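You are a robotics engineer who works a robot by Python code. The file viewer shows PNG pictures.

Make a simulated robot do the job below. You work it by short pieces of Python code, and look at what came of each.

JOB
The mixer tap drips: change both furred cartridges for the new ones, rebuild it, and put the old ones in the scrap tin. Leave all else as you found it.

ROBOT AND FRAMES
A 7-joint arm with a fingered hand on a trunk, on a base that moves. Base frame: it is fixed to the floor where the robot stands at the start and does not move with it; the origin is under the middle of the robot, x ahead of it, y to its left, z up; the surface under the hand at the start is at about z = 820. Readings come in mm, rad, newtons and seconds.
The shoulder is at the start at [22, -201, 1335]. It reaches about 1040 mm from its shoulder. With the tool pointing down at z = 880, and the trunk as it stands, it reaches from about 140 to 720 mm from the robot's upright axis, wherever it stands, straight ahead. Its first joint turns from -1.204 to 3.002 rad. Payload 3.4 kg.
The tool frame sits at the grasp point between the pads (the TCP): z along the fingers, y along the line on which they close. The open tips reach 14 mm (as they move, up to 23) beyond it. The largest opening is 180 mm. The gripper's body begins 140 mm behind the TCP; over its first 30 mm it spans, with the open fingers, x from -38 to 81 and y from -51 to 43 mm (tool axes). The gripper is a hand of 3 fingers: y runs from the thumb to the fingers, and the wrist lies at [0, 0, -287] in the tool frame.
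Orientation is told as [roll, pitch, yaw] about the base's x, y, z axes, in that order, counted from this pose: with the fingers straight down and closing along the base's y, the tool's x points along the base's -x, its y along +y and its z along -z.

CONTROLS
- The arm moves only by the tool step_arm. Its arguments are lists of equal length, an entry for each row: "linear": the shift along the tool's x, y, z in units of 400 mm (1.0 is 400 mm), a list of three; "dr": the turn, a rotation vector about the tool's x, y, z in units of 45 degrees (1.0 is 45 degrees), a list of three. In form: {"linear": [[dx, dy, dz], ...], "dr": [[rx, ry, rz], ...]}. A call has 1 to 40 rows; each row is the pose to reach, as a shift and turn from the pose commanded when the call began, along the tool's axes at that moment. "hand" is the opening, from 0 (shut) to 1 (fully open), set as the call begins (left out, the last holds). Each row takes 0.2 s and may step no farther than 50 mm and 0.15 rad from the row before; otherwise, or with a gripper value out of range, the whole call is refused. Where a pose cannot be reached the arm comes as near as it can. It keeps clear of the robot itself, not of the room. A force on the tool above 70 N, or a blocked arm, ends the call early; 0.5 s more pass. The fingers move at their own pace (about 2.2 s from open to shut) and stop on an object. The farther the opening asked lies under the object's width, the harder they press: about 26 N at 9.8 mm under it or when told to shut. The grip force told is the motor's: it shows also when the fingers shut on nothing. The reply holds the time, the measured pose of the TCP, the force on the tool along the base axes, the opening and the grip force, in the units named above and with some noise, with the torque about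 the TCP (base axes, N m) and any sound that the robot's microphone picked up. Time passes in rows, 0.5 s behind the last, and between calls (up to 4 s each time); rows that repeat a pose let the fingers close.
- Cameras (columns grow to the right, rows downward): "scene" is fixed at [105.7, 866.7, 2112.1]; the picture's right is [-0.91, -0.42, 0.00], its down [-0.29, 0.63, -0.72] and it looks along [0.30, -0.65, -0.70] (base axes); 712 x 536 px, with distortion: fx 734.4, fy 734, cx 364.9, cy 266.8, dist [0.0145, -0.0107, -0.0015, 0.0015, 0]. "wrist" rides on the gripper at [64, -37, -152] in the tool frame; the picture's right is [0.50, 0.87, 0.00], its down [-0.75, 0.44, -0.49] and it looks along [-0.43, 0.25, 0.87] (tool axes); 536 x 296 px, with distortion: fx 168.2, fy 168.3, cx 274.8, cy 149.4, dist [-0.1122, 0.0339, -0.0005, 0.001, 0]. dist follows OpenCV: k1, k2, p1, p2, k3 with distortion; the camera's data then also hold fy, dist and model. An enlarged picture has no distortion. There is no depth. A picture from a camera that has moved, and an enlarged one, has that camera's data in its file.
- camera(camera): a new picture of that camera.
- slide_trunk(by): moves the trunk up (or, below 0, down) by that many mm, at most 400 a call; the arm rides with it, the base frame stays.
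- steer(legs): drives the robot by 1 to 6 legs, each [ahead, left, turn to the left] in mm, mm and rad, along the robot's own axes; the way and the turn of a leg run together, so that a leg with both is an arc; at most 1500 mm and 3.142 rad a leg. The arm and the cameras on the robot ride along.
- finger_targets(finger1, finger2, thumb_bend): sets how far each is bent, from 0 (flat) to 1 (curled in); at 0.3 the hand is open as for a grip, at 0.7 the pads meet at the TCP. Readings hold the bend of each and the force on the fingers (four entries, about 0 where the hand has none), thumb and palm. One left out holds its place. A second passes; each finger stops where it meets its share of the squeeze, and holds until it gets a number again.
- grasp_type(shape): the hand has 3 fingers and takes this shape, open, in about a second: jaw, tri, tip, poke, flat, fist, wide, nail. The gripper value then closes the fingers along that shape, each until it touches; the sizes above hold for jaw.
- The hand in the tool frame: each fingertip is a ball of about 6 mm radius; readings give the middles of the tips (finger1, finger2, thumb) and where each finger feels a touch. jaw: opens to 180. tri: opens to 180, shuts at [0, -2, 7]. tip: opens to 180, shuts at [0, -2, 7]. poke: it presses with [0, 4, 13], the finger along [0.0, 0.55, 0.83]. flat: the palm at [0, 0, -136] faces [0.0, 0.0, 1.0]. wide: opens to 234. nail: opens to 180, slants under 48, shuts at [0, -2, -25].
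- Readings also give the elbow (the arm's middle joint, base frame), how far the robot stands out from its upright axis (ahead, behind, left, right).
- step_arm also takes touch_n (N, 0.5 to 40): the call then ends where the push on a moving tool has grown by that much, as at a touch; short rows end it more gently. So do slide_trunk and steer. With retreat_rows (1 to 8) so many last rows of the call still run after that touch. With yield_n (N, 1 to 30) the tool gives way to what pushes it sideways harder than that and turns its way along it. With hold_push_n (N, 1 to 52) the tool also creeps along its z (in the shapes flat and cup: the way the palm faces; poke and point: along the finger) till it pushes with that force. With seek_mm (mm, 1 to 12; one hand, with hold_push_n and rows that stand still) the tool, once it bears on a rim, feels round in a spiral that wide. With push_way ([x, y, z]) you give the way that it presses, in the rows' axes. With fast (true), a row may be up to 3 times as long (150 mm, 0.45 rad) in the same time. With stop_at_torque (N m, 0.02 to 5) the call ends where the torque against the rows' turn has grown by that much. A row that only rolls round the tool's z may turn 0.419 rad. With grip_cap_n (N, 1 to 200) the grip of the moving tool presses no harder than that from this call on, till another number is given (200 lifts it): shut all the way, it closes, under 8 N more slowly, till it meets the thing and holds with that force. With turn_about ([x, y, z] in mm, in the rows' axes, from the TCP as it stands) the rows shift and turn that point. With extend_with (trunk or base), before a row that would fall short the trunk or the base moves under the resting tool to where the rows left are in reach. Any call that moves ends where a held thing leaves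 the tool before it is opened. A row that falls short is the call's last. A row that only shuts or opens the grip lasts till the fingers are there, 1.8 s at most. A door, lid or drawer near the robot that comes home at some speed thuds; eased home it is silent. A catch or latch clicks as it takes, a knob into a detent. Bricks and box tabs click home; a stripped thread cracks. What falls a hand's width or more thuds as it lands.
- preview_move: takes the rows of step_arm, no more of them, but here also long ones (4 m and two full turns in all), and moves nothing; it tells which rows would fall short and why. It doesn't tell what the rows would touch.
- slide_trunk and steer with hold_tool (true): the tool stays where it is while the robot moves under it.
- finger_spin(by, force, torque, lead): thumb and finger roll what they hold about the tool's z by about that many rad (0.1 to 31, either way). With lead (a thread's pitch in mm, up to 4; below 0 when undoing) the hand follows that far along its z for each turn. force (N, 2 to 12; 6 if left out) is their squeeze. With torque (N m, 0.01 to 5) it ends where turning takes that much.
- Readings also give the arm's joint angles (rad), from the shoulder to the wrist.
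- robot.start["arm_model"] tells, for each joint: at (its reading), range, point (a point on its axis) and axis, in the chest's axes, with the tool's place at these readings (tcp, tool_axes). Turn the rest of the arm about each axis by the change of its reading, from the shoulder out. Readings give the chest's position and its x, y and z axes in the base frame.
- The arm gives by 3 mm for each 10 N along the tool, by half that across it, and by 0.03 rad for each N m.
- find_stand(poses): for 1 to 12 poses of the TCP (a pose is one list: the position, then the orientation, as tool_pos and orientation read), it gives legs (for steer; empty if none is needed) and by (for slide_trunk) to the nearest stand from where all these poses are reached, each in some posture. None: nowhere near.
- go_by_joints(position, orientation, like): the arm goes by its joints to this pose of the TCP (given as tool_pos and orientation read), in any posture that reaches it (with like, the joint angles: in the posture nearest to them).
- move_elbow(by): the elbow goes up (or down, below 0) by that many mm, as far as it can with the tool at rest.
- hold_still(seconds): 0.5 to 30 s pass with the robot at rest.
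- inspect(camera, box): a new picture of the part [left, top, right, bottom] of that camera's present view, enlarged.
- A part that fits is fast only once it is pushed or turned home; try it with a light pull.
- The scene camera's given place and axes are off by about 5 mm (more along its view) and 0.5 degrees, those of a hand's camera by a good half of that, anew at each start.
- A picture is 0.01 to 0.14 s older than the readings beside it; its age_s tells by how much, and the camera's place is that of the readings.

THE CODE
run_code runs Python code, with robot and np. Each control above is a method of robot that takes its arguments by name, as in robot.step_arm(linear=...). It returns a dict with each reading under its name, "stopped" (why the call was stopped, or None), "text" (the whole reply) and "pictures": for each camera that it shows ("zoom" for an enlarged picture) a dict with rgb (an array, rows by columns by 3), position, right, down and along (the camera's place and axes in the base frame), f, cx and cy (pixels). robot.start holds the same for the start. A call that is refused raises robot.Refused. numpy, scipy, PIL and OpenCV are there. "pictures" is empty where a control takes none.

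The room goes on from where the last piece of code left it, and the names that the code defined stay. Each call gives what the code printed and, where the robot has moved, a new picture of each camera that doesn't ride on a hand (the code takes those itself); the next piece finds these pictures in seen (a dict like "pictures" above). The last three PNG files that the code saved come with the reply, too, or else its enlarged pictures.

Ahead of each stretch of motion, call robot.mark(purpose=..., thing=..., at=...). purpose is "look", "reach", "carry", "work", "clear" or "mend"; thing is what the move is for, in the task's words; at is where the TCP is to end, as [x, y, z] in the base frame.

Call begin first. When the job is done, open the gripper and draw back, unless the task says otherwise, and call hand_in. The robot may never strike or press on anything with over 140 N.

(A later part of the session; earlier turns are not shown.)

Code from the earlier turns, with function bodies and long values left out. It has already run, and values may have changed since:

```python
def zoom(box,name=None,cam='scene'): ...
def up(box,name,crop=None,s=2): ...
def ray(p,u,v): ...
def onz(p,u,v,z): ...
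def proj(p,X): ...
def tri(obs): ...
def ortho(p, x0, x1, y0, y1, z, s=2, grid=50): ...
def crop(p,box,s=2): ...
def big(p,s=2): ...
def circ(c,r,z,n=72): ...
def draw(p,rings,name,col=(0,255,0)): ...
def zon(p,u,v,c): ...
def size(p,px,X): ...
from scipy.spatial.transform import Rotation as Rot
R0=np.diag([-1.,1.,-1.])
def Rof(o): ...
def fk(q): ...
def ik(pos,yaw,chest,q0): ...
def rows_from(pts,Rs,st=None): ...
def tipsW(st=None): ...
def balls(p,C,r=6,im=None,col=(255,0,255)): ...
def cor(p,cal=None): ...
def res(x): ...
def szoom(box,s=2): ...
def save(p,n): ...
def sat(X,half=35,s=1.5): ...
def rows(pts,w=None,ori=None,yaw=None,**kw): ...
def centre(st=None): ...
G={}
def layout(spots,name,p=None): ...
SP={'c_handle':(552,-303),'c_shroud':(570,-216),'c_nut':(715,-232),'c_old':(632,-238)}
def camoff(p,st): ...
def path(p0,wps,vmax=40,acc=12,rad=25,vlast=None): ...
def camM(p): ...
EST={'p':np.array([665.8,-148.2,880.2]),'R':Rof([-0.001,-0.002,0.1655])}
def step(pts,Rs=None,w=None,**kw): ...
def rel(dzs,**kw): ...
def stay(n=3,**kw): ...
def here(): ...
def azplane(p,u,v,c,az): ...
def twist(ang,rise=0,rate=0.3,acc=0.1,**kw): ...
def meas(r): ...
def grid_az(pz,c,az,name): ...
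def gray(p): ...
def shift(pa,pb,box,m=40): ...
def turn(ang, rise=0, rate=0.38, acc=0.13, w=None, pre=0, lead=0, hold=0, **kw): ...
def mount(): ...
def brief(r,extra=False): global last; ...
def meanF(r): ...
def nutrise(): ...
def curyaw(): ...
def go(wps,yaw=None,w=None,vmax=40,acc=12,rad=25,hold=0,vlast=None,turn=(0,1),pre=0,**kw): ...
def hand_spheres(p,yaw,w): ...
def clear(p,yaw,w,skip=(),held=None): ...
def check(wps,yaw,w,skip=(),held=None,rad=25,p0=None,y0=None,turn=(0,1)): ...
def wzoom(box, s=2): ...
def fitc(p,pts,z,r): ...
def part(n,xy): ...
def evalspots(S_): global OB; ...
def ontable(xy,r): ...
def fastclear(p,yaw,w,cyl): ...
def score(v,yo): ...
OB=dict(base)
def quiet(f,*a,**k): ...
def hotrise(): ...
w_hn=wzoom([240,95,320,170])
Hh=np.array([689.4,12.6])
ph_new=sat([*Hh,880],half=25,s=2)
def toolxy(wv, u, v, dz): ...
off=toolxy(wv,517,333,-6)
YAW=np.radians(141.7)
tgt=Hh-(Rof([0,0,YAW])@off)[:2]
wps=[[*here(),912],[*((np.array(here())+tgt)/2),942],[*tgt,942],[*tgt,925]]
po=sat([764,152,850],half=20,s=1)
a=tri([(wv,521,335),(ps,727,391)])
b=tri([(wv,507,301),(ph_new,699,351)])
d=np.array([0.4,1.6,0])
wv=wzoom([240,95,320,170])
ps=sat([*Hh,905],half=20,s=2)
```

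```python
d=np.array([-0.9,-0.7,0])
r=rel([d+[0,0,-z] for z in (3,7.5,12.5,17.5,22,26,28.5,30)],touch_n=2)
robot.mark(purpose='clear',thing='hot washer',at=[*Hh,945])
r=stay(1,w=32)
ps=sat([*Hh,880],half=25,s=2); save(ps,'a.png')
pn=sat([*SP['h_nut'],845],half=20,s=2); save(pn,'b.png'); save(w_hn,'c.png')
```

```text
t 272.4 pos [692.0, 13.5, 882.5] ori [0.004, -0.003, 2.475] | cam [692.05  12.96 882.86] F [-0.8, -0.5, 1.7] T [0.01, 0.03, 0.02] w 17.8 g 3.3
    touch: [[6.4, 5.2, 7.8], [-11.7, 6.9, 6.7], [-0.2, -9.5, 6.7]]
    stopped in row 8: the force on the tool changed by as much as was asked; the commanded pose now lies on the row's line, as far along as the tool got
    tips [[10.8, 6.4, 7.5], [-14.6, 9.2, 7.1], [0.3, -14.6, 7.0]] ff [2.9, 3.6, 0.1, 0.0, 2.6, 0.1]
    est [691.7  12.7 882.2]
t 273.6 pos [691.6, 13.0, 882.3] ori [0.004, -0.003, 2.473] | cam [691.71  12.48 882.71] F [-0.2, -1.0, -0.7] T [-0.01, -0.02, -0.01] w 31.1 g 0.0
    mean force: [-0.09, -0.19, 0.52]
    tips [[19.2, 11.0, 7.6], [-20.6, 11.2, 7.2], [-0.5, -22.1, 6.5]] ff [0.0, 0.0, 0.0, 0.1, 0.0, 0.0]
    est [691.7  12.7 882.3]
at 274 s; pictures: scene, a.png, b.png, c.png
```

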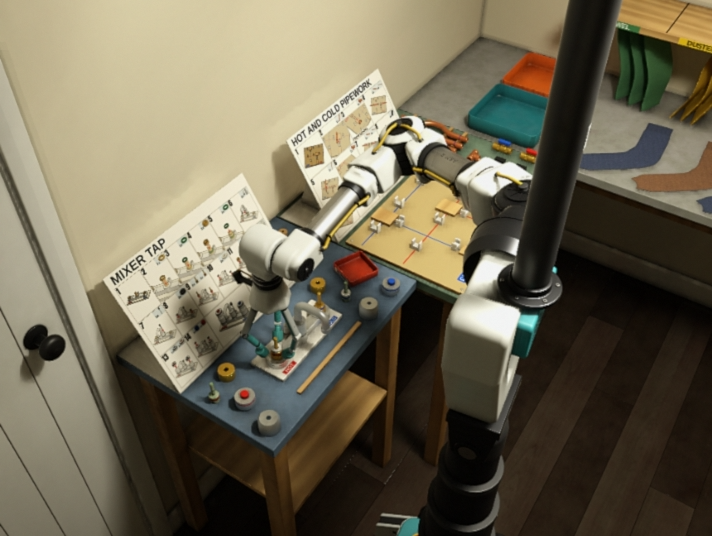

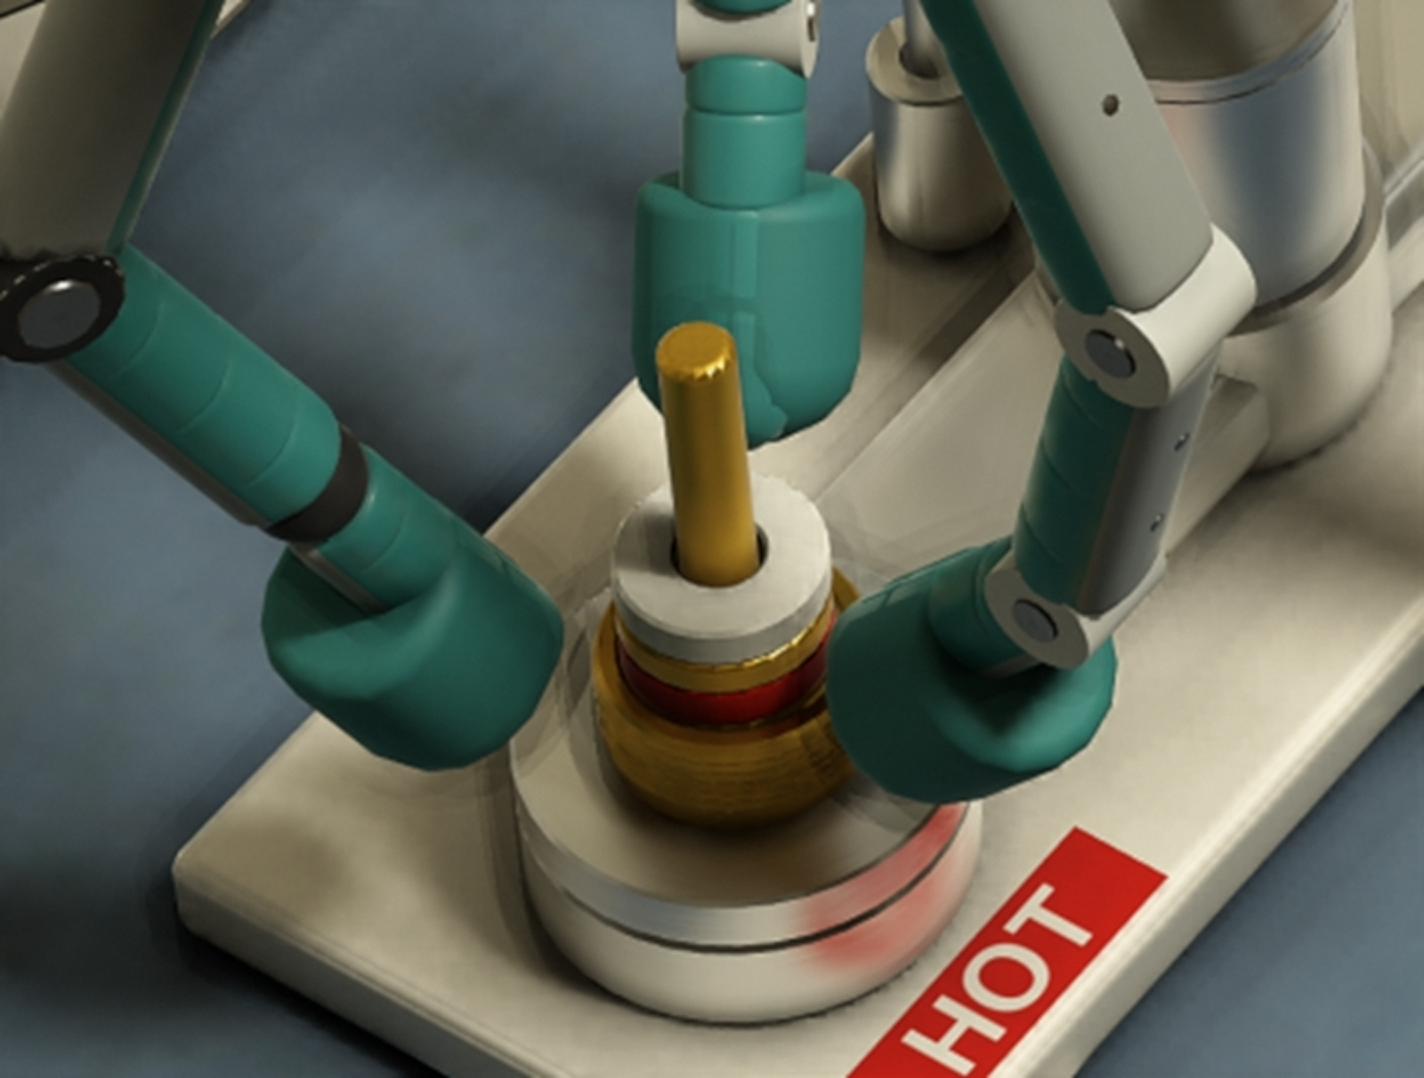

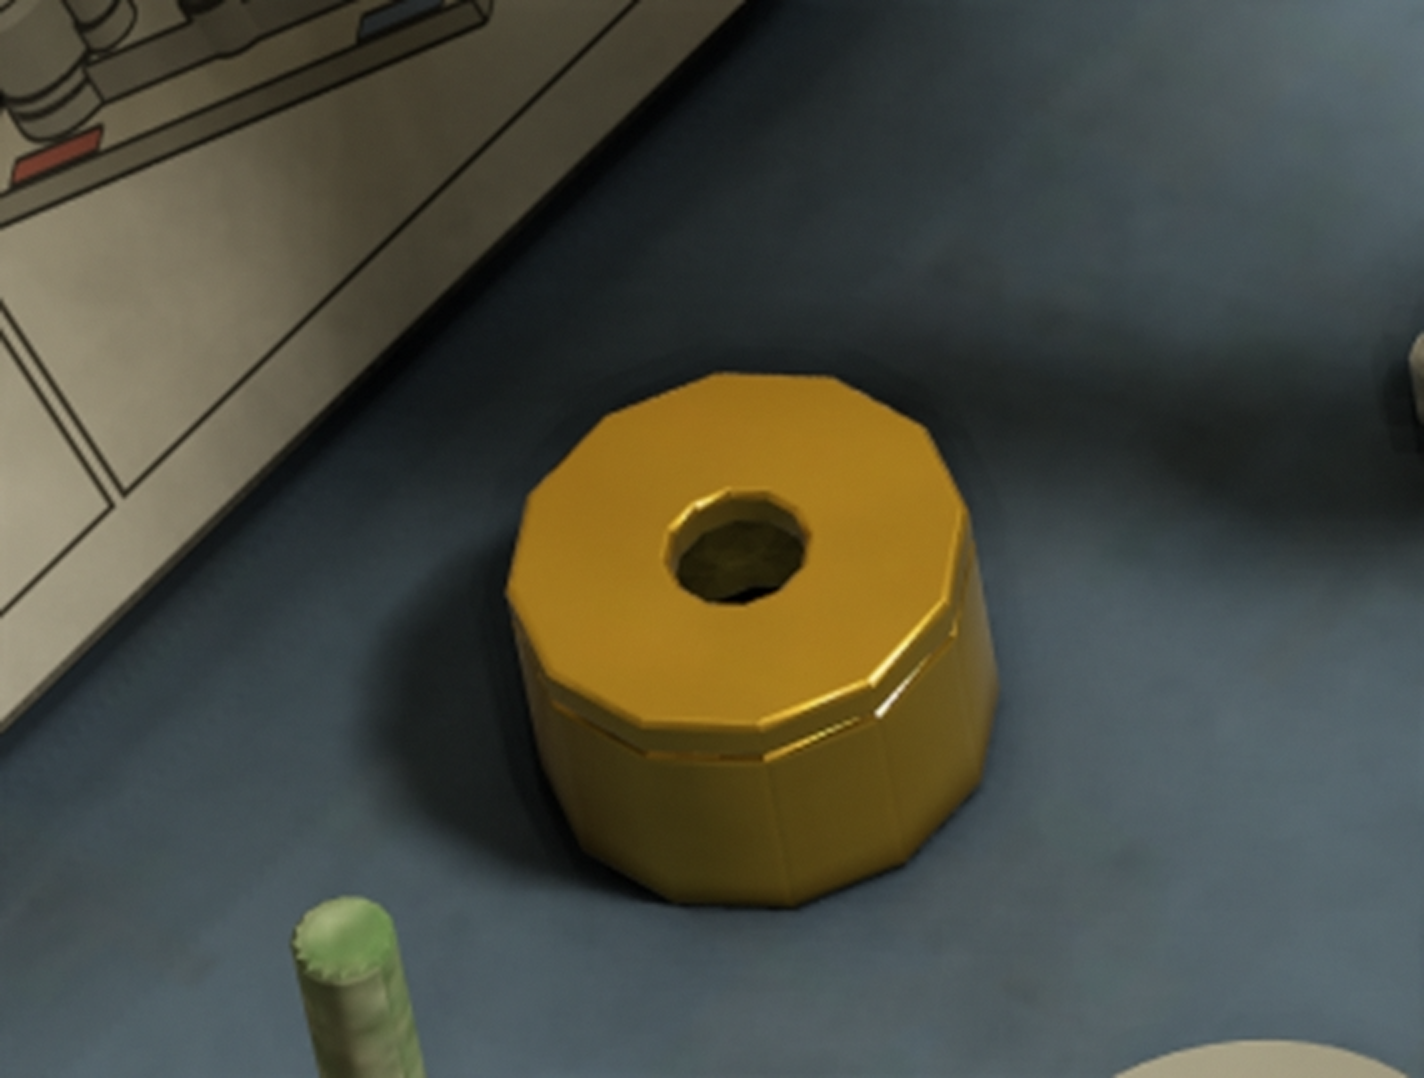

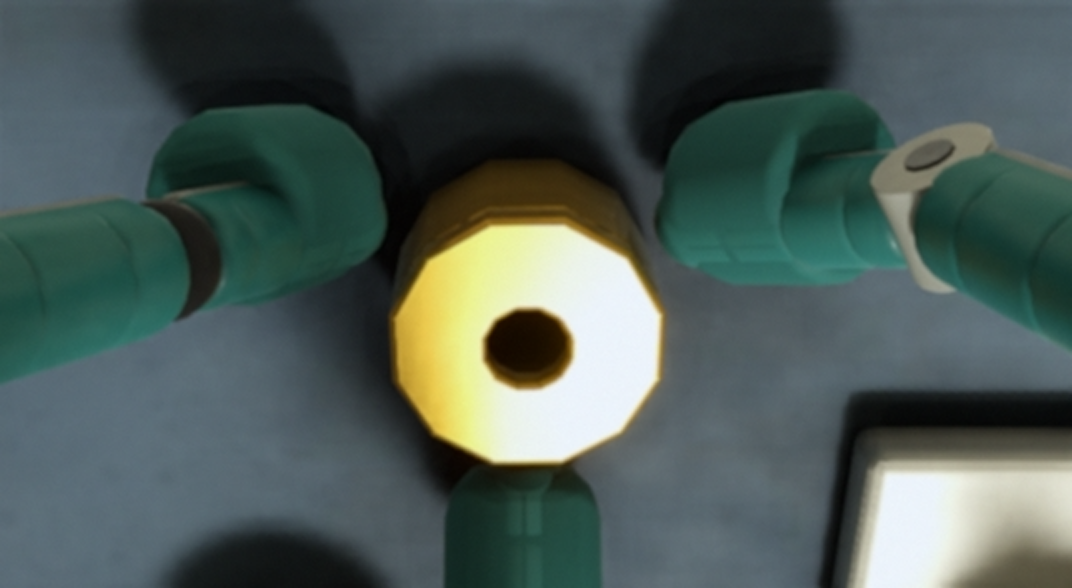

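```python
a=tri([(w_hn,528,347),(pn,738,547)]); print(a); NU=a[0][:2]
OB['hot']=[(*Hh,24,855),(*Hh,14.5,866),(*Hh,11.2,880),(*Hh,4,911.5)]; OB['h_old']=part('old',(765.3,152.5)); OB['h_nut']=part('nut',NU)
wps=[[*here(),945],[*NU,915],[*NU,842]]
check(wps,YAW,44,rad=[14,25])
robot.mark(purpose='reach',thing='hot nut',at=[*NU,842])
r=go(wps,w=44,rad=[14,25])
r=stay(4,w=0,grip_cap_n=24); print(centre()); G['h_nut2']=dict(last)
wv=wzoom([240,95,320,170]); save(wv,'a.png')
```

```text
(array([775.1,  88. , 845.2]), [0.3, 0.3])
check [(3.0, 'h_nut', [775.0, 88.0, 848.0]), (8.1, 'hot', [692.0, 13.0, 884.0]), (14.4, 'rod', [692.0, 13.0, 884.0]), (17.4, 'spoutbase', [692.0, 13.0, 884.0])]
t 276.8 pos [776.0, 87.7, 842.7] ori [0.004, -0.003, 2.475] | cam [774.83  87.85 842.6 ] F [-0.5, 0.0, -0.4] T [0.01, -0.01, 0.02] w 42.5 g 0.1
    tips [[23.5, 14.1, 7.7], [-24.8, 13.4, 6.8], [-0.4, -28.6, 7.3]] ff [0.0, 0.0, 0.1, 0.1, 0.0, 0.0]
    est [775.2  87.9 842.2]
t 278.3 pos [776.0, 87.5, 842.5] ori [0.004, -0.003, 2.473] | cam [774.94  87.64 842.37] F [0.1, 0.4, 0.2] T [-0.04, 0.01, 0.01] w 32.5 g 24.0
    mean force: [0.01, -0.08, 0.22]
    touch: [[14.6, 10.3, 7.3], [-16.8, 10.4, 7.1], [-0.1, -15.9, 6.5]]
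    tips [[17.8, 10.1, 6.4], [-18.9, 12.6, 7.2], [-0.3, -19.6, 4.7]] ff [23.4, 22.8, 0.0, 0.0, 24.3, 0.0]
    est [775.3  87.8 842.3]
(array([774.18,  87.21]), 29.9, 836.4)
at 278 s; pictures: scene, a.png
```

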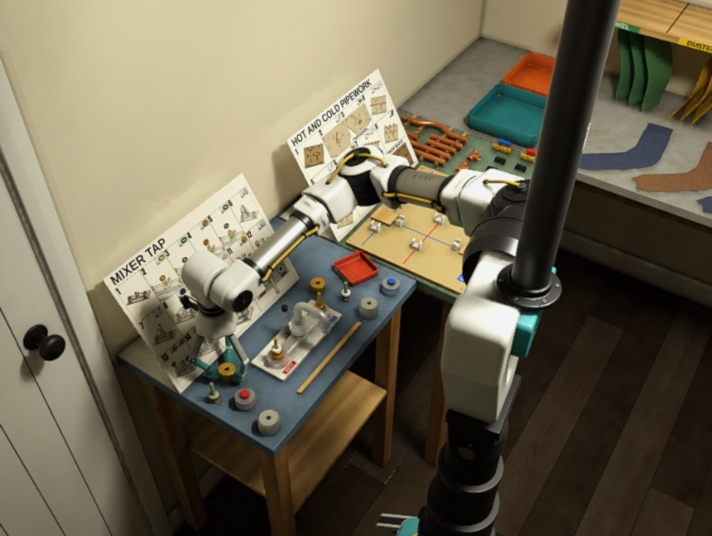

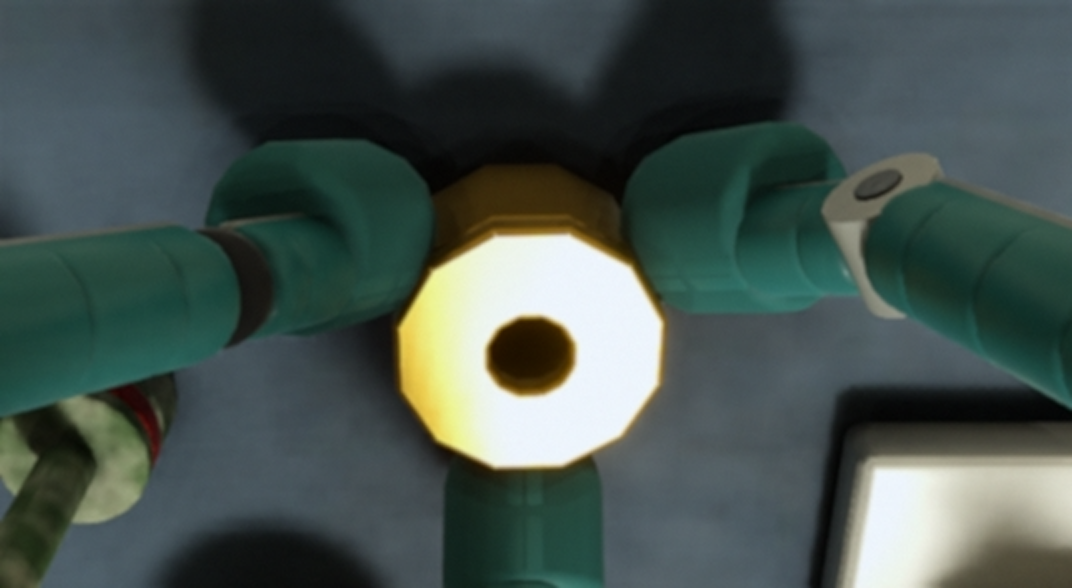

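```python
off=toolxy(wv,531,355,2.7); print(off)
del OB['h_nut']
YAW=np.radians(156.7); tgt=Hh-(Rof([0,0,YAW])@off)[:2]
wps=[[*here(),915],[*((np.array(here())+tgt)/2),948],[*tgt,948],[*tgt,918]]
check(wps,YAW,33,rad=[30,30,12],turn=(0.4,0.9),held=(18.5,20))
robot.mark(purpose='carry',thing='hot nut',at=[*Hh,885])
r=go(wps,rad=[30,30,12],vmax=32,acc=10,turn=(0.4,0.9))
wv=wzoom([240,95,320,170]); ps=sat([*Hh,905],half=20,s=2); draw(wv,[(Hh,23,854),(Hh,4,911.3)],'a.png'); save(ps,'b.png')
```

```text
[-1.14019408  1.41454512 -2.7       ]
check [(4.7, 'hot', [691.0, 13.0, 924.0]), (22.2, 'h_handle', [775.0, 88.0, 844.0]), (25.3, 'h_old', [775.0, 88.0, 844.0]), (29.7, 'board', [775.0, 88.0, 844.0])]
t 281.2 pos [689.7, 14.4, 918.7] ori [0.002, -0.005, 2.737] | cam [691.04  15.09 918.93] F [-0.2, 0.7, -1.1] T [0.04, 0.0, -0.01] w 32.5 g 24.1
    touch: [[15.3, 9.6, 6.5], [-16.0, 9.7, 6.8], [-0.1, -17.0, 6.0]]
    tips [[17.8, 10.1, 6.4], [-18.9, 12.6, 7.2], [-0.1, -20.1, 5.8]] ff [23.5, 22.8, 0.0, 0.0, 23.5, 0.1]
    est [690.8  13.9 918.3]
at 281 s; pictures: scene, a.png, b.png
```

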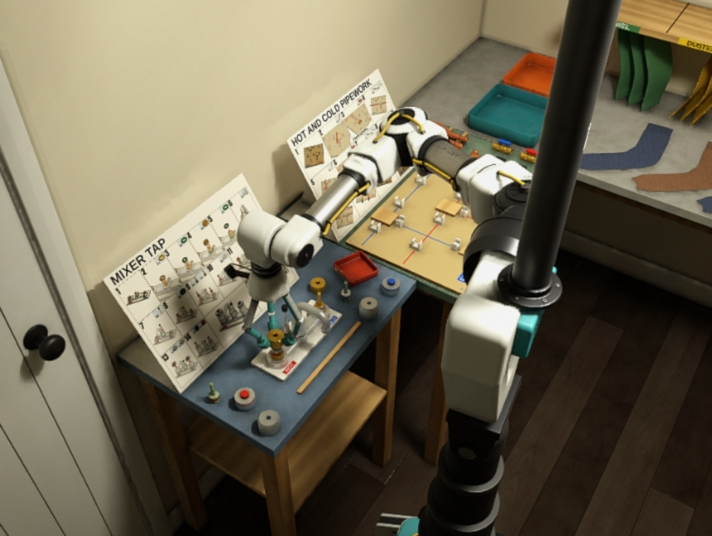

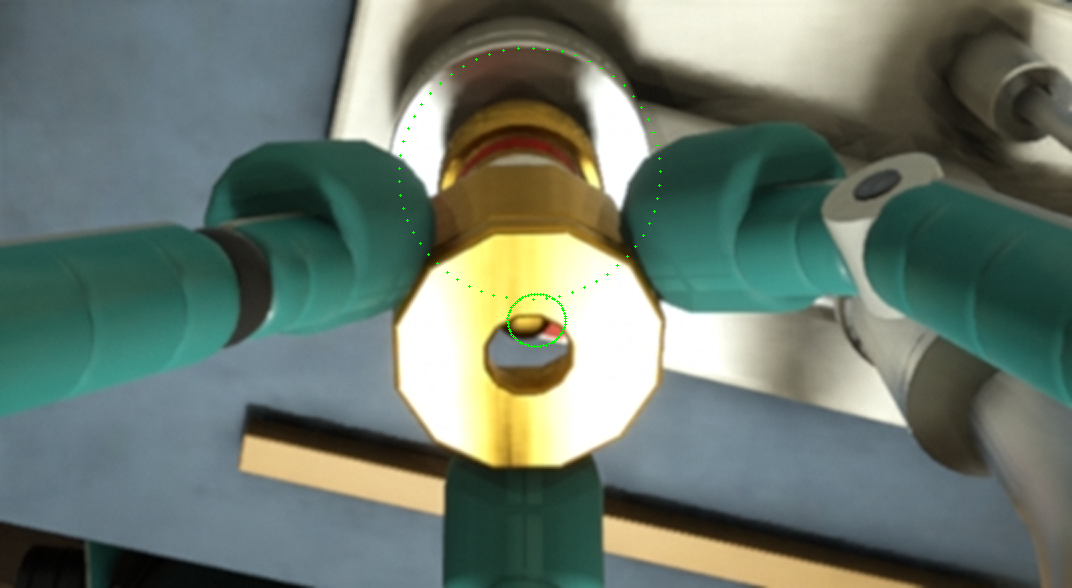

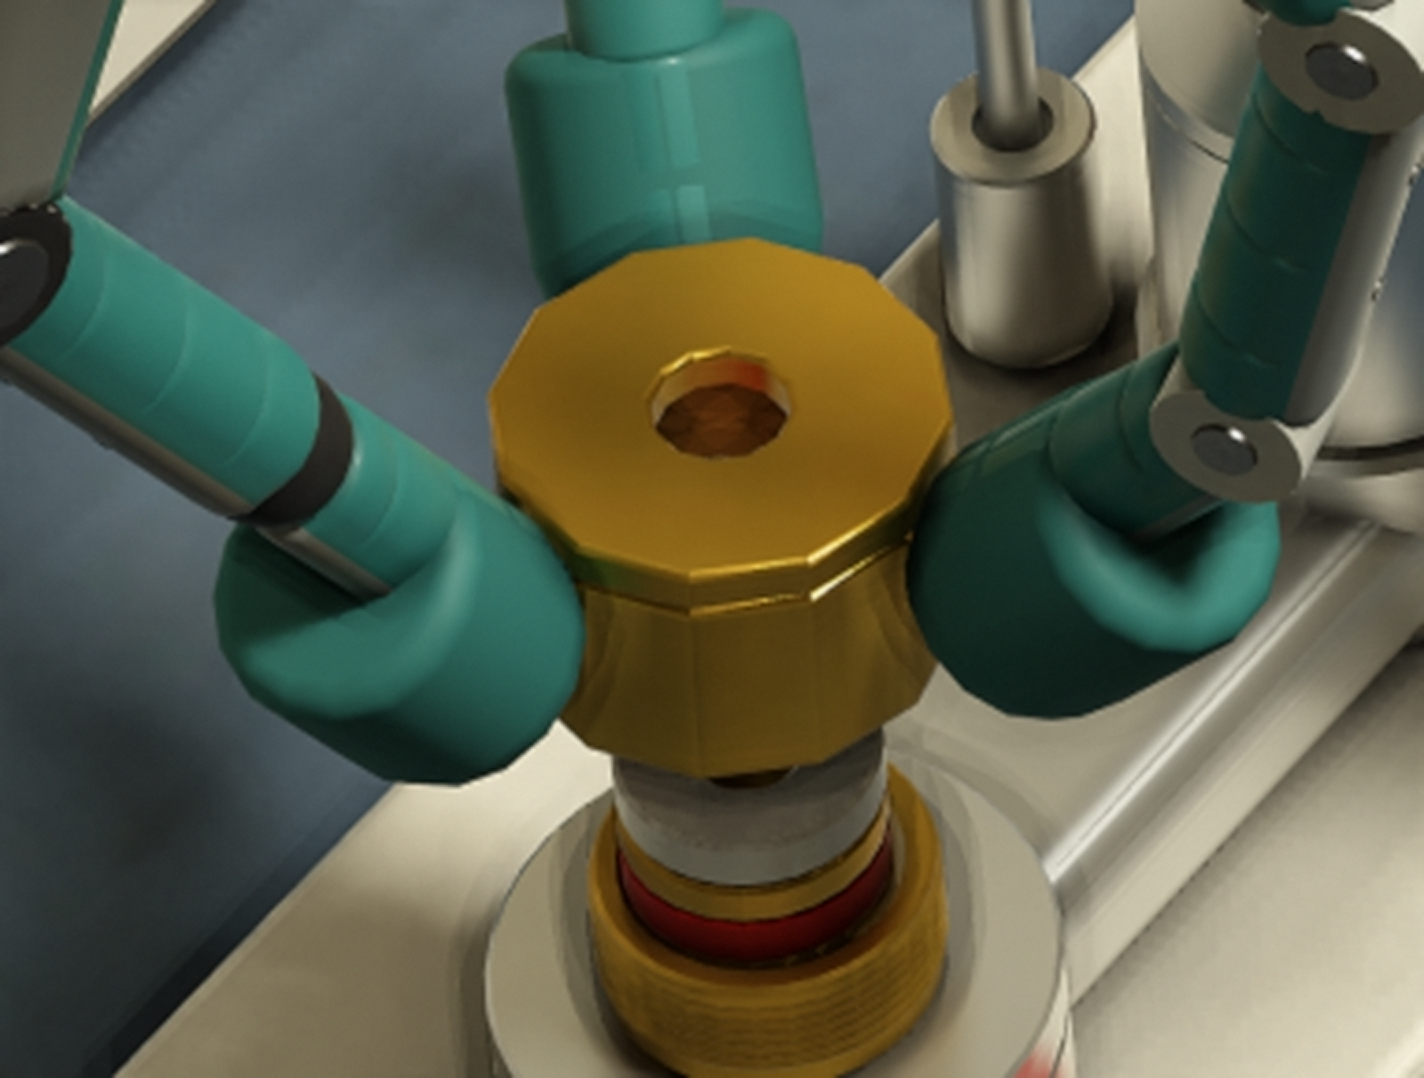

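```python
zt=918.6+2.7
print('wrist',onz(wv,524,310,911.3)[:2]-onz(wv,529,354,zt)[:2]); print('scene',onz(ph_new,697,349,911.3)[:2]-onz(ps,720,403,zt)[:2])
# relative two-view solution: unknown dx, dy and the nut's height
def relsolve(wv,wa,wb,sa,sb_,ps,zb):
    # a: held feature, b: target (scene position known); the wrist camera is shifted so that it sees b where the scene does
    B=sb_; sh=B-onz(wv,*wb,B[2]); q=dict(wv); q['position']=wv['position']+sh
    A,res_=tri([(q,*wa),(ps,*sa)]); print('held',A,res_,'cam shift',sh.round(1),'-> move',(B-A).round(1)); return B-A
ST=onz(ph_new,697,349,911.3); print(ST)
d=relsolve(wv,(529,354),(524,310),(720,403),ST,ps,911.3)
```

```text
wrist [1.60310458 0.73112681]
scene [0.5313051  0.73630605]
[689.77643968  12.6843688  911.3       ]
held [688.8  12.2 922.1] [0.3, 0.3] cam shift [-0.9 -1.8  0. ] -> move [  1.    0.5 -10.8]
at 281 s; pictures: none, as the robot has not moved
```

```python
d=np.array([0.8,0.4,0])
r=rel([d+[0,0,-z] for z in (2.5,6,9.5,14,19,24,28,31,33.5,35.5,37)],touch_n=3)
wv=wzoom([240,95,320,170]); save(wv,'b.png'); print(hotrise())
```

```text
t 283.9 pos [691.1, 14.3, 885.2] ori [0.004, -0.003, 2.737] | cam [691.1   14.59 886.23] F [-1.8, -1.6, 1.9] T [-0.07, 0.01, 0.05] w 32.5 g 24.0
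    touch: [[13.9, 9.9, 6.3], [-16.4, 10.5, 7.1], [0.2, -16.7, 6.3]]
    stopped in row 11: the force on the tool changed by as much as was asked; the commanded pose now lies on the row's line, as far along as the tool got
    tips [[17.8, 10.1, 6.4], [-18.9, 12.6, 7.2], [-0.1, -20.1, 5.8]] ff [24.8, 24.0, 0.0, 0.0, 21.2, 0.1]
    est [691.5  14.4 885.1]
(np.float64(4.15), 0.88)
at 284 s; pictures: scene, b.png, a.png
```

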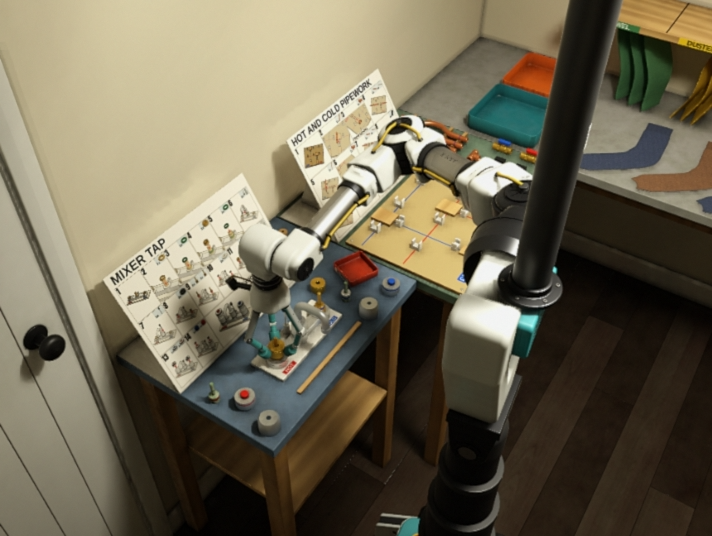

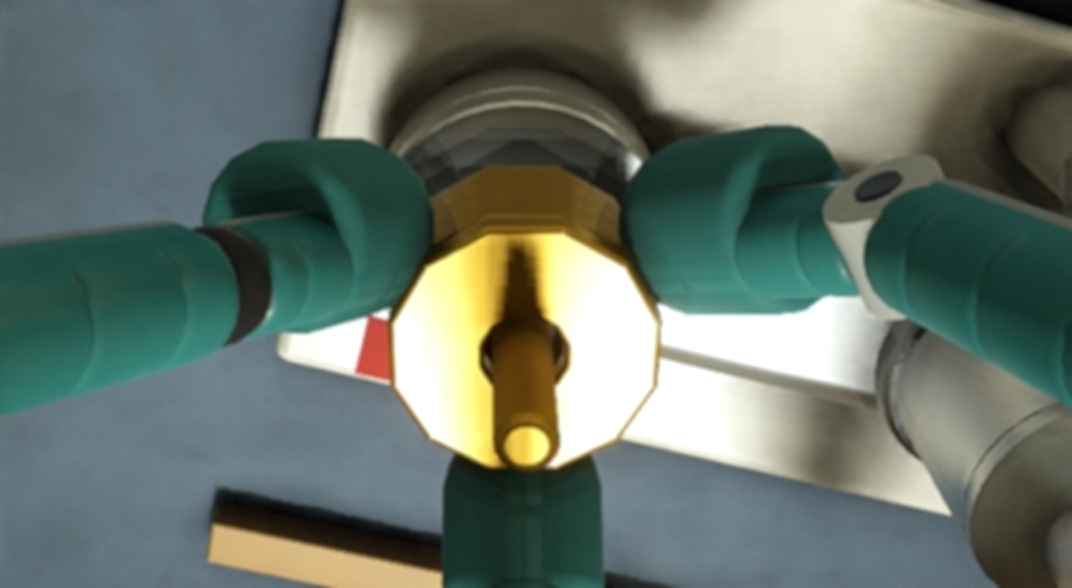

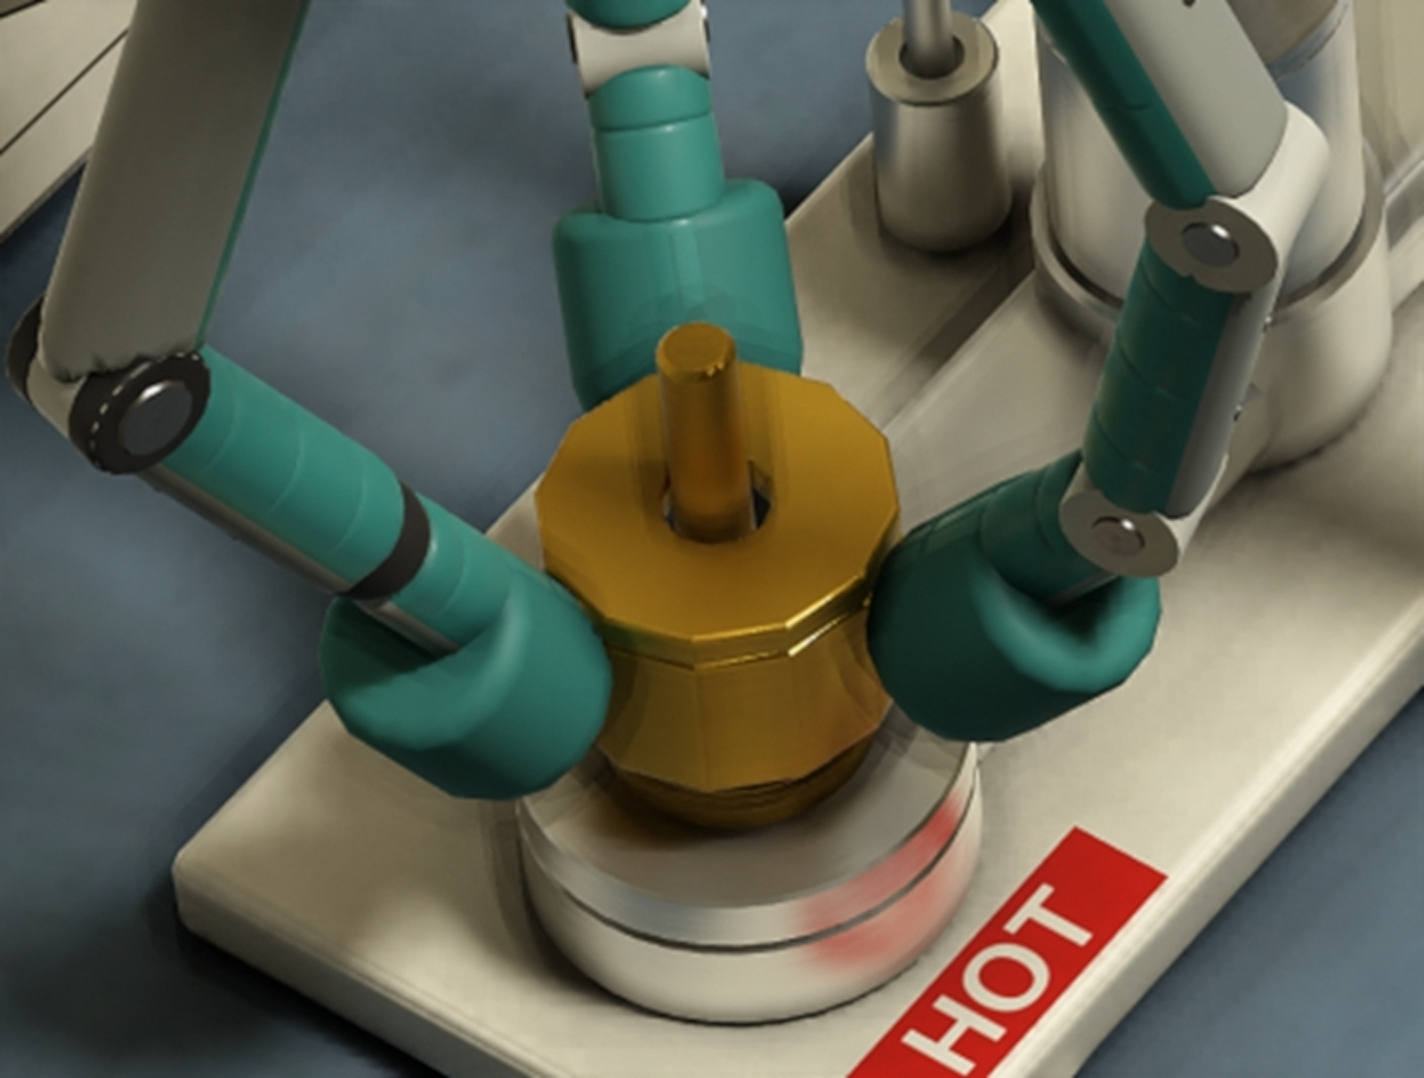

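```python
def turn_ecc(ang,about,rise=0,lead=0,shift0=(0,0),**kw):
    a=np.array([p[0] for p in path([0,0,0],[[abs(ang)*100,0,0]],vmax=14.3,acc=6)])/100*np.sign(ang)
    p0,Rc=EST['p'].copy(),EST['R'].copy(); c=np.array([*about,0.]); v=np.array([*(p0[:2]+shift0-c[:2]),0])
    Rs=[Rot.from_rotvec([0,0,x]).as_matrix()@Rc for x in a]
    pts=[c+Rot.from_rotvec([0,0,x]).apply(v)+[0,0,p0[2]+rise*x/ang+lead*min(1,(i+1)/3)] for i,x in enumerate(a)]
    return step(pts,Rs,**kw)
robot.mark(purpose='work',thing='hot nut',at=[*Hh,880])
ab=EST['p'][:2]+[-0.3,-0.3]+(Rof([0,0,curyaw()])@np.array([-1.1,1.1,0]))[:2]; print(ab)
r=turn_ecc(-np.radians(150),ab,rise=-0.62,lead=-1.0,shift0=(-0.3,-0.3),stop_at_torque=0.3)
print(hotrise()); save(wzoom([240,95,320,170]),'b.png')
```

```text
[689.76387349  13.56028038]
t 288.6 pos [687.8, 12.9, 884.1] ori [0.005, -0.002, 0.122] | cam [687.99  12.64 884.44] F [-1.8, 1.3, 0.6] T [0.03, 0.02, 0.03] w 32.3 g 24.2
    touch: [[14.9, 9.0, 7.0], [-15.9, 10.8, 5.8], [0.4, -17.4, 6.7]]
    tips [[17.8, 10.1, 6.4], [-19.0, 11.6, 5.2], [-0.1, -21.1, 6.2]] ff [25.7, 23.2, 0.0, 0.0, 21.8, 0.0]
    est [688.6  12.5 883.8]
(np.float64(3.76), 0.94)
at 289 s; pictures: scene, a.png, b.png
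```

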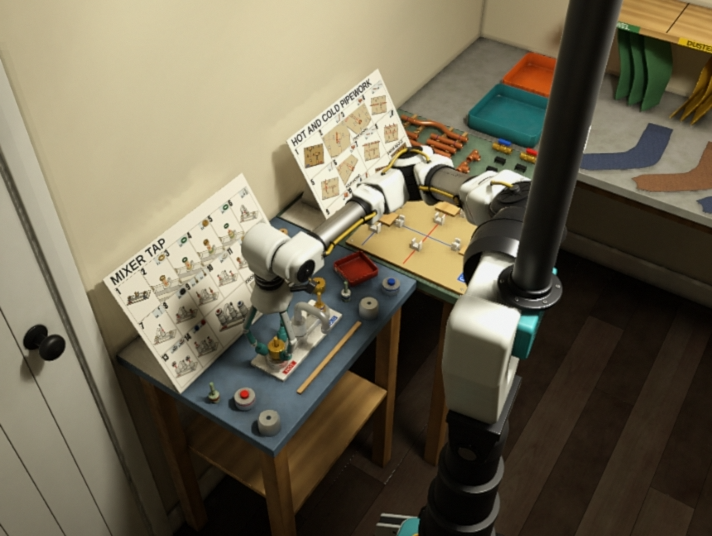

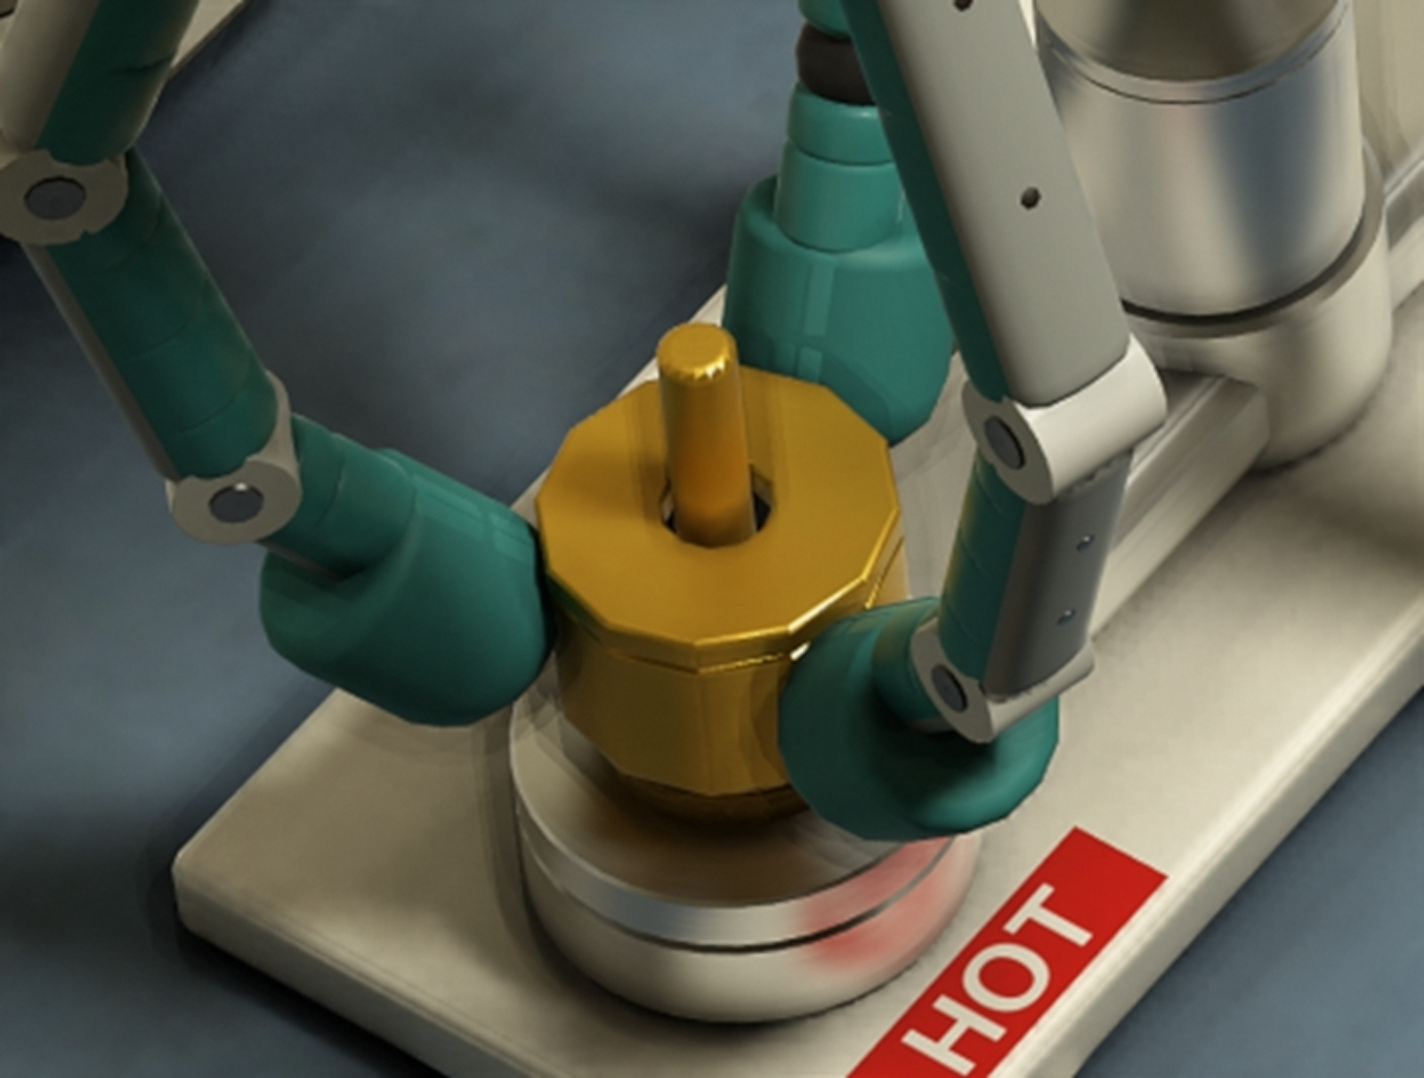

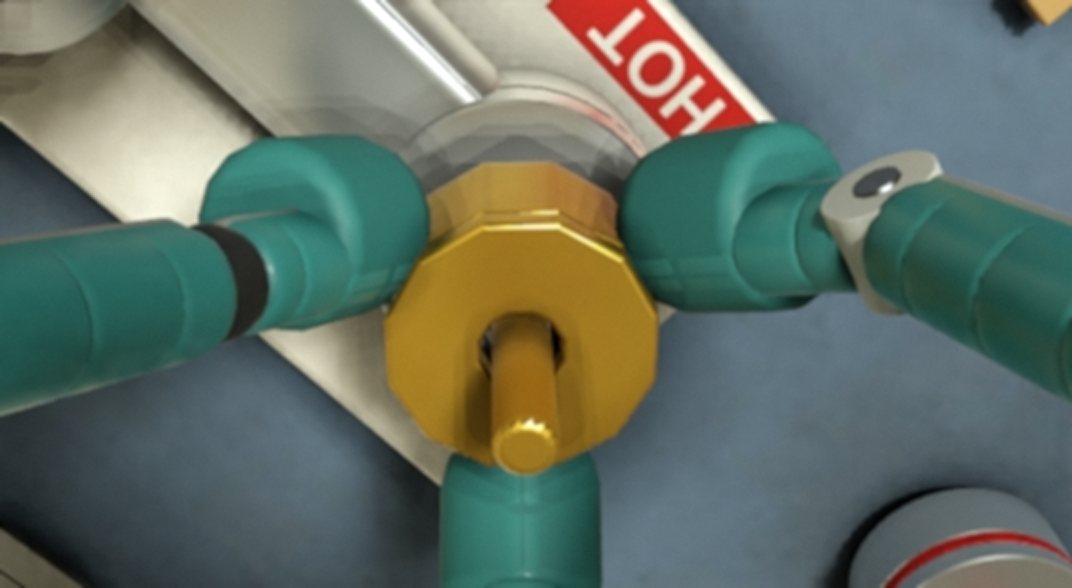

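```python
def turn(ang,rise=0,rate=0.38,acc=0.13,w=None,pre=0,lead=0,hold=0,to=None,**kw):
    a=np.array([p[0] for p in path([0,0,0],[[abs(ang)*100,0,0]],vmax=rate*100,acc=acc*100)])/100*np.sign(ang)
    p0,Rc=EST['p'].copy(),EST['R'].copy()
    sh=np.zeros(3) if to is None else np.array([*(np.array(to)-p0[:2]),0]); st_=Rc.T@sh/400
    zz=[rise*x/ang+lead*min(1,(i+1)/4) for i,x in enumerate(a)]
    lin=[st_.tolist()]*pre+[(st_+[0,0,-z/400]).tolist() for z in zz]; dr=[[0,0,0]]*pre+[[0,0,-x/(np.pi/4)] for x in a]
    lin+=[lin[-1]]*hold; dr+=[dr[-1]]*hold
    if w is not None: kw['hand']=float(np.clip(w/180,0,1))
    r=brief(robot.step_arm(linear=lin,dr=dr,**kw)); mp,mR=meas(r)
    F=np.array(r['ft_force']); mc=mp-np.where(abs(F)>1.5,F,0)*np.array([0.15,0.15,0.3])
    e_=p0+sh+[0,0,zz[-1]]
    if r['stopped'] or 'hold_push_n' in kw: e_[2]=mc[2]
    Re=Rc@Rot.from_rotvec([0,0,-ang]).as_matrix()
    if r['stopped']:
        y=Rot.from_matrix(mR@R0.T).as_euler('xyz')[2]; Re=Rot.from_rotvec([0,0,y-curyaw()]).as_matrix()@Rc
    EST['p']=e_+0.2*(mc-e_); EST['R']=Rot.from_rotvec(0.15*Rot.from_matrix(mR@Re.T).as_rotvec()).as_matrix()@Re
    print('    est',EST['p'].round(1),'J7',r['joint angles'][6]); return r
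tot=150; h=3.8
for k in range(5):
    r=quiet(turn,np.radians(150),w=43,pre=2 if k==0 else 1,to=Hh if k==0 else None,lead=(879.6+h-EST['p'][2]),acc=0.16)
    r=quiet(stay,3,w=0,grip_cap_n=26)
    r=quiet(turn,-np.radians(150),rise=-0.62,acc=0.16,stop_at_torque=0.3); tot+=150
    hh=hotrise(); print('TOTAL',tot,hh)
    if r['stopped'] or abs(hh[0]-(h-0.625))>0.3: break
    h=hh[0]
```

```text
t 292.2 [688.3, 11.9, 881.7] yaw 2.733 F [-0.2  0.7 -0.2] Tz -0.01 w 41.3 g 0.0 []
  t 293.6 [689.0, 12.9, 882.3] yaw 2.731 F [0.1 1.2 0.1] Tz -0.03 w 31.8 g 25.9 []
  t 296.4 [689.4, 13.1, 881.9] yaw 0.117 F [-0.6  2.7  0. ] Tz 0.02 w 31.5 g 25.7 []
TOTAL 300 (np.float64(3.13), 0.94)
  t 300.1 [689.5, 12.3, 884.2] yaw 2.737 F [ 0.6  0.3 -0.3] Tz -0.02 w 42.2 g 0.0 []
  t 301.4 [689.3, 12.0, 882.4] yaw 2.733 F [ 0.4  0.4 -0.1] Tz 0.02 w 34.1 g 18.2 []
  t 304.0 [688.6, 12.9, 881.9] yaw 0.115 F [-3.9  1.9  1.6] Tz 0.01 w 33.7 g 26.2 []
TOTAL 450 (np.float64(2.53), 0.93)
  t 307.6 [690.3, 12.4, 884.0] yaw 2.735 F [0.6 0.8 0.2] Tz 0.02 w 43.7 g 0.0 []
  t 309.0 [690.9, 12.4, 882.1] yaw 2.733 F [0.1 0.2 0.1] Tz 0.03 w 34.1 g 18.1 []
  t 311.6 [688.5, 12.8, 881.9] yaw 0.117 F [-4.4 -1.3  1.2] Tz 0.01 w 33.6 g 26.4 []
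TOTAL 600 (np.float64(1.91), 0.93)
  t 316.0 [690.7, 11.8, 882.4] yaw 2.738 F [ 0.2 -0.9  0.3] Tz -0.01 w 43.8 g 0.0 []
  t 317.9 [691.1, 11.8, 881.9] yaw 2.74 F [0.6 0.2 0.2] Tz 0.03 w 33.2 g 23.2 []
  t 320.5 [689.0, 13.1, 880.6] yaw 0.116 F [-2.3  1.7 -0.3] Tz 0.07 w 33.4 g 25.7 []
TOTAL 750 (np.float64(1.26), 0.93)
  t 323.9 [690.2, 12.4, 880.0] yaw 2.733 F [-0.1  0.1  0.2] Tz 0.0 w 43.9 g 0.1 []
  t 325.4 [690.2, 12.8, 879.6] yaw 2.733 F [0.3 0.5 0.1] Tz 0.02 w 33.5 g 18.5 []
  t 328.0 [689.8, 12.8, 880.4] yaw 0.118 F [-4.6 -0.3  0. ] Tz 0.06 w 33.2 g 25.9 []
TOTAL 900 (np.float64(0.67), 0.93)
at 328 s; pictures: scene, a.png
```

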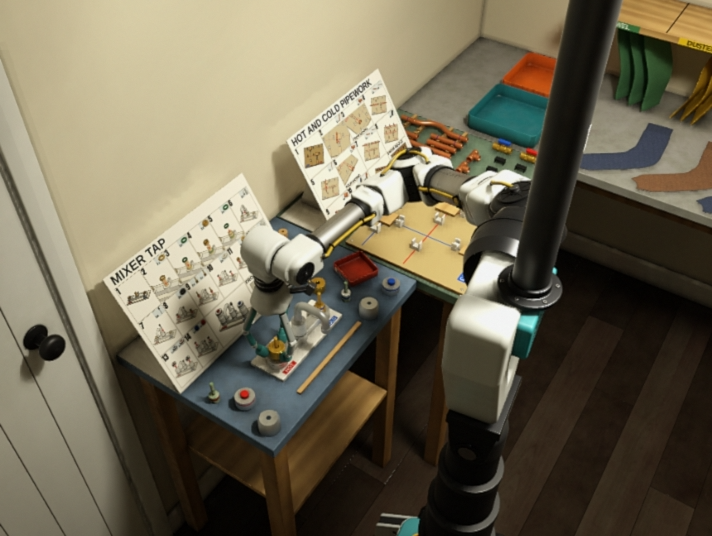

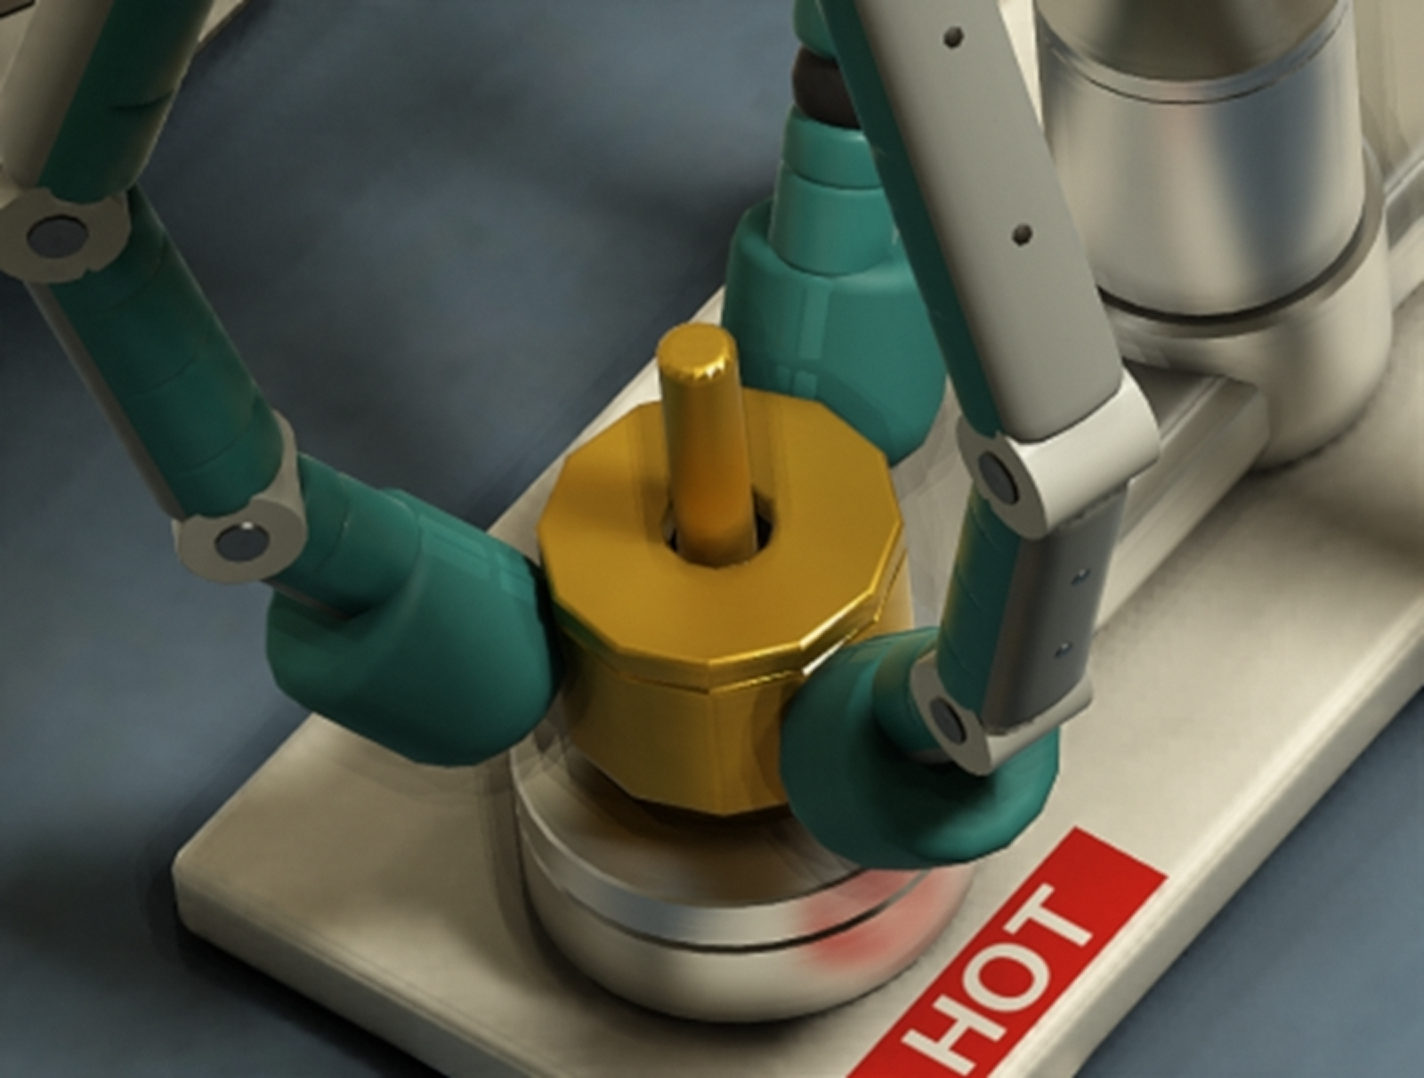

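```python
r=quiet(turn,np.radians(150),w=43,pre=1,lead=(880.3-EST['p'][2]),acc=0.16)
r=quiet(stay,4,w=0,grip_cap_n=26)
r=turn(-np.radians(150),rise=-0.62,rate=0.25,acc=0.07,stop_at_torque=0.3); print(hotrise())
```

```text
t 332.0 [690.3, 12.5, 881.6] yaw 2.735 F [0.6 0.4 0.2] Tz 0.01 w 42.1 g 0.1 []
  t 333.2 [690.3, 12.8, 881.4] yaw 2.735 F [-0.   0.2  0.4] Tz -0.02 w 32.7 g 17.6 []
t 336.8 pos [688.6, 13.3, 880.4] ori [0.002, -0.001, 0.119] | cam [688.86  13.1  880.22] F [-3.8, 1.5, 0.0] T [0.07, 0.05, 0.03] w 32.7 g 25.9
    touch: [[14.8, 10.0, 7.4], [-15.0, 12.3, 7.4], [0.3, -17.9, 5.4]]
    tips [[16.8, 11.2, 7.2], [-17.5, 11.6, 7.0], [0.5, -20.8, 5.4]] ff [26.1, 24.3, 0.1, 0.1, 22.8, 0.0]
    est [689.9  12.6 880. ] J7 -0.353
(np.float64(0.04), 0.94)
at 337 s; pictures: scene, a.png
```

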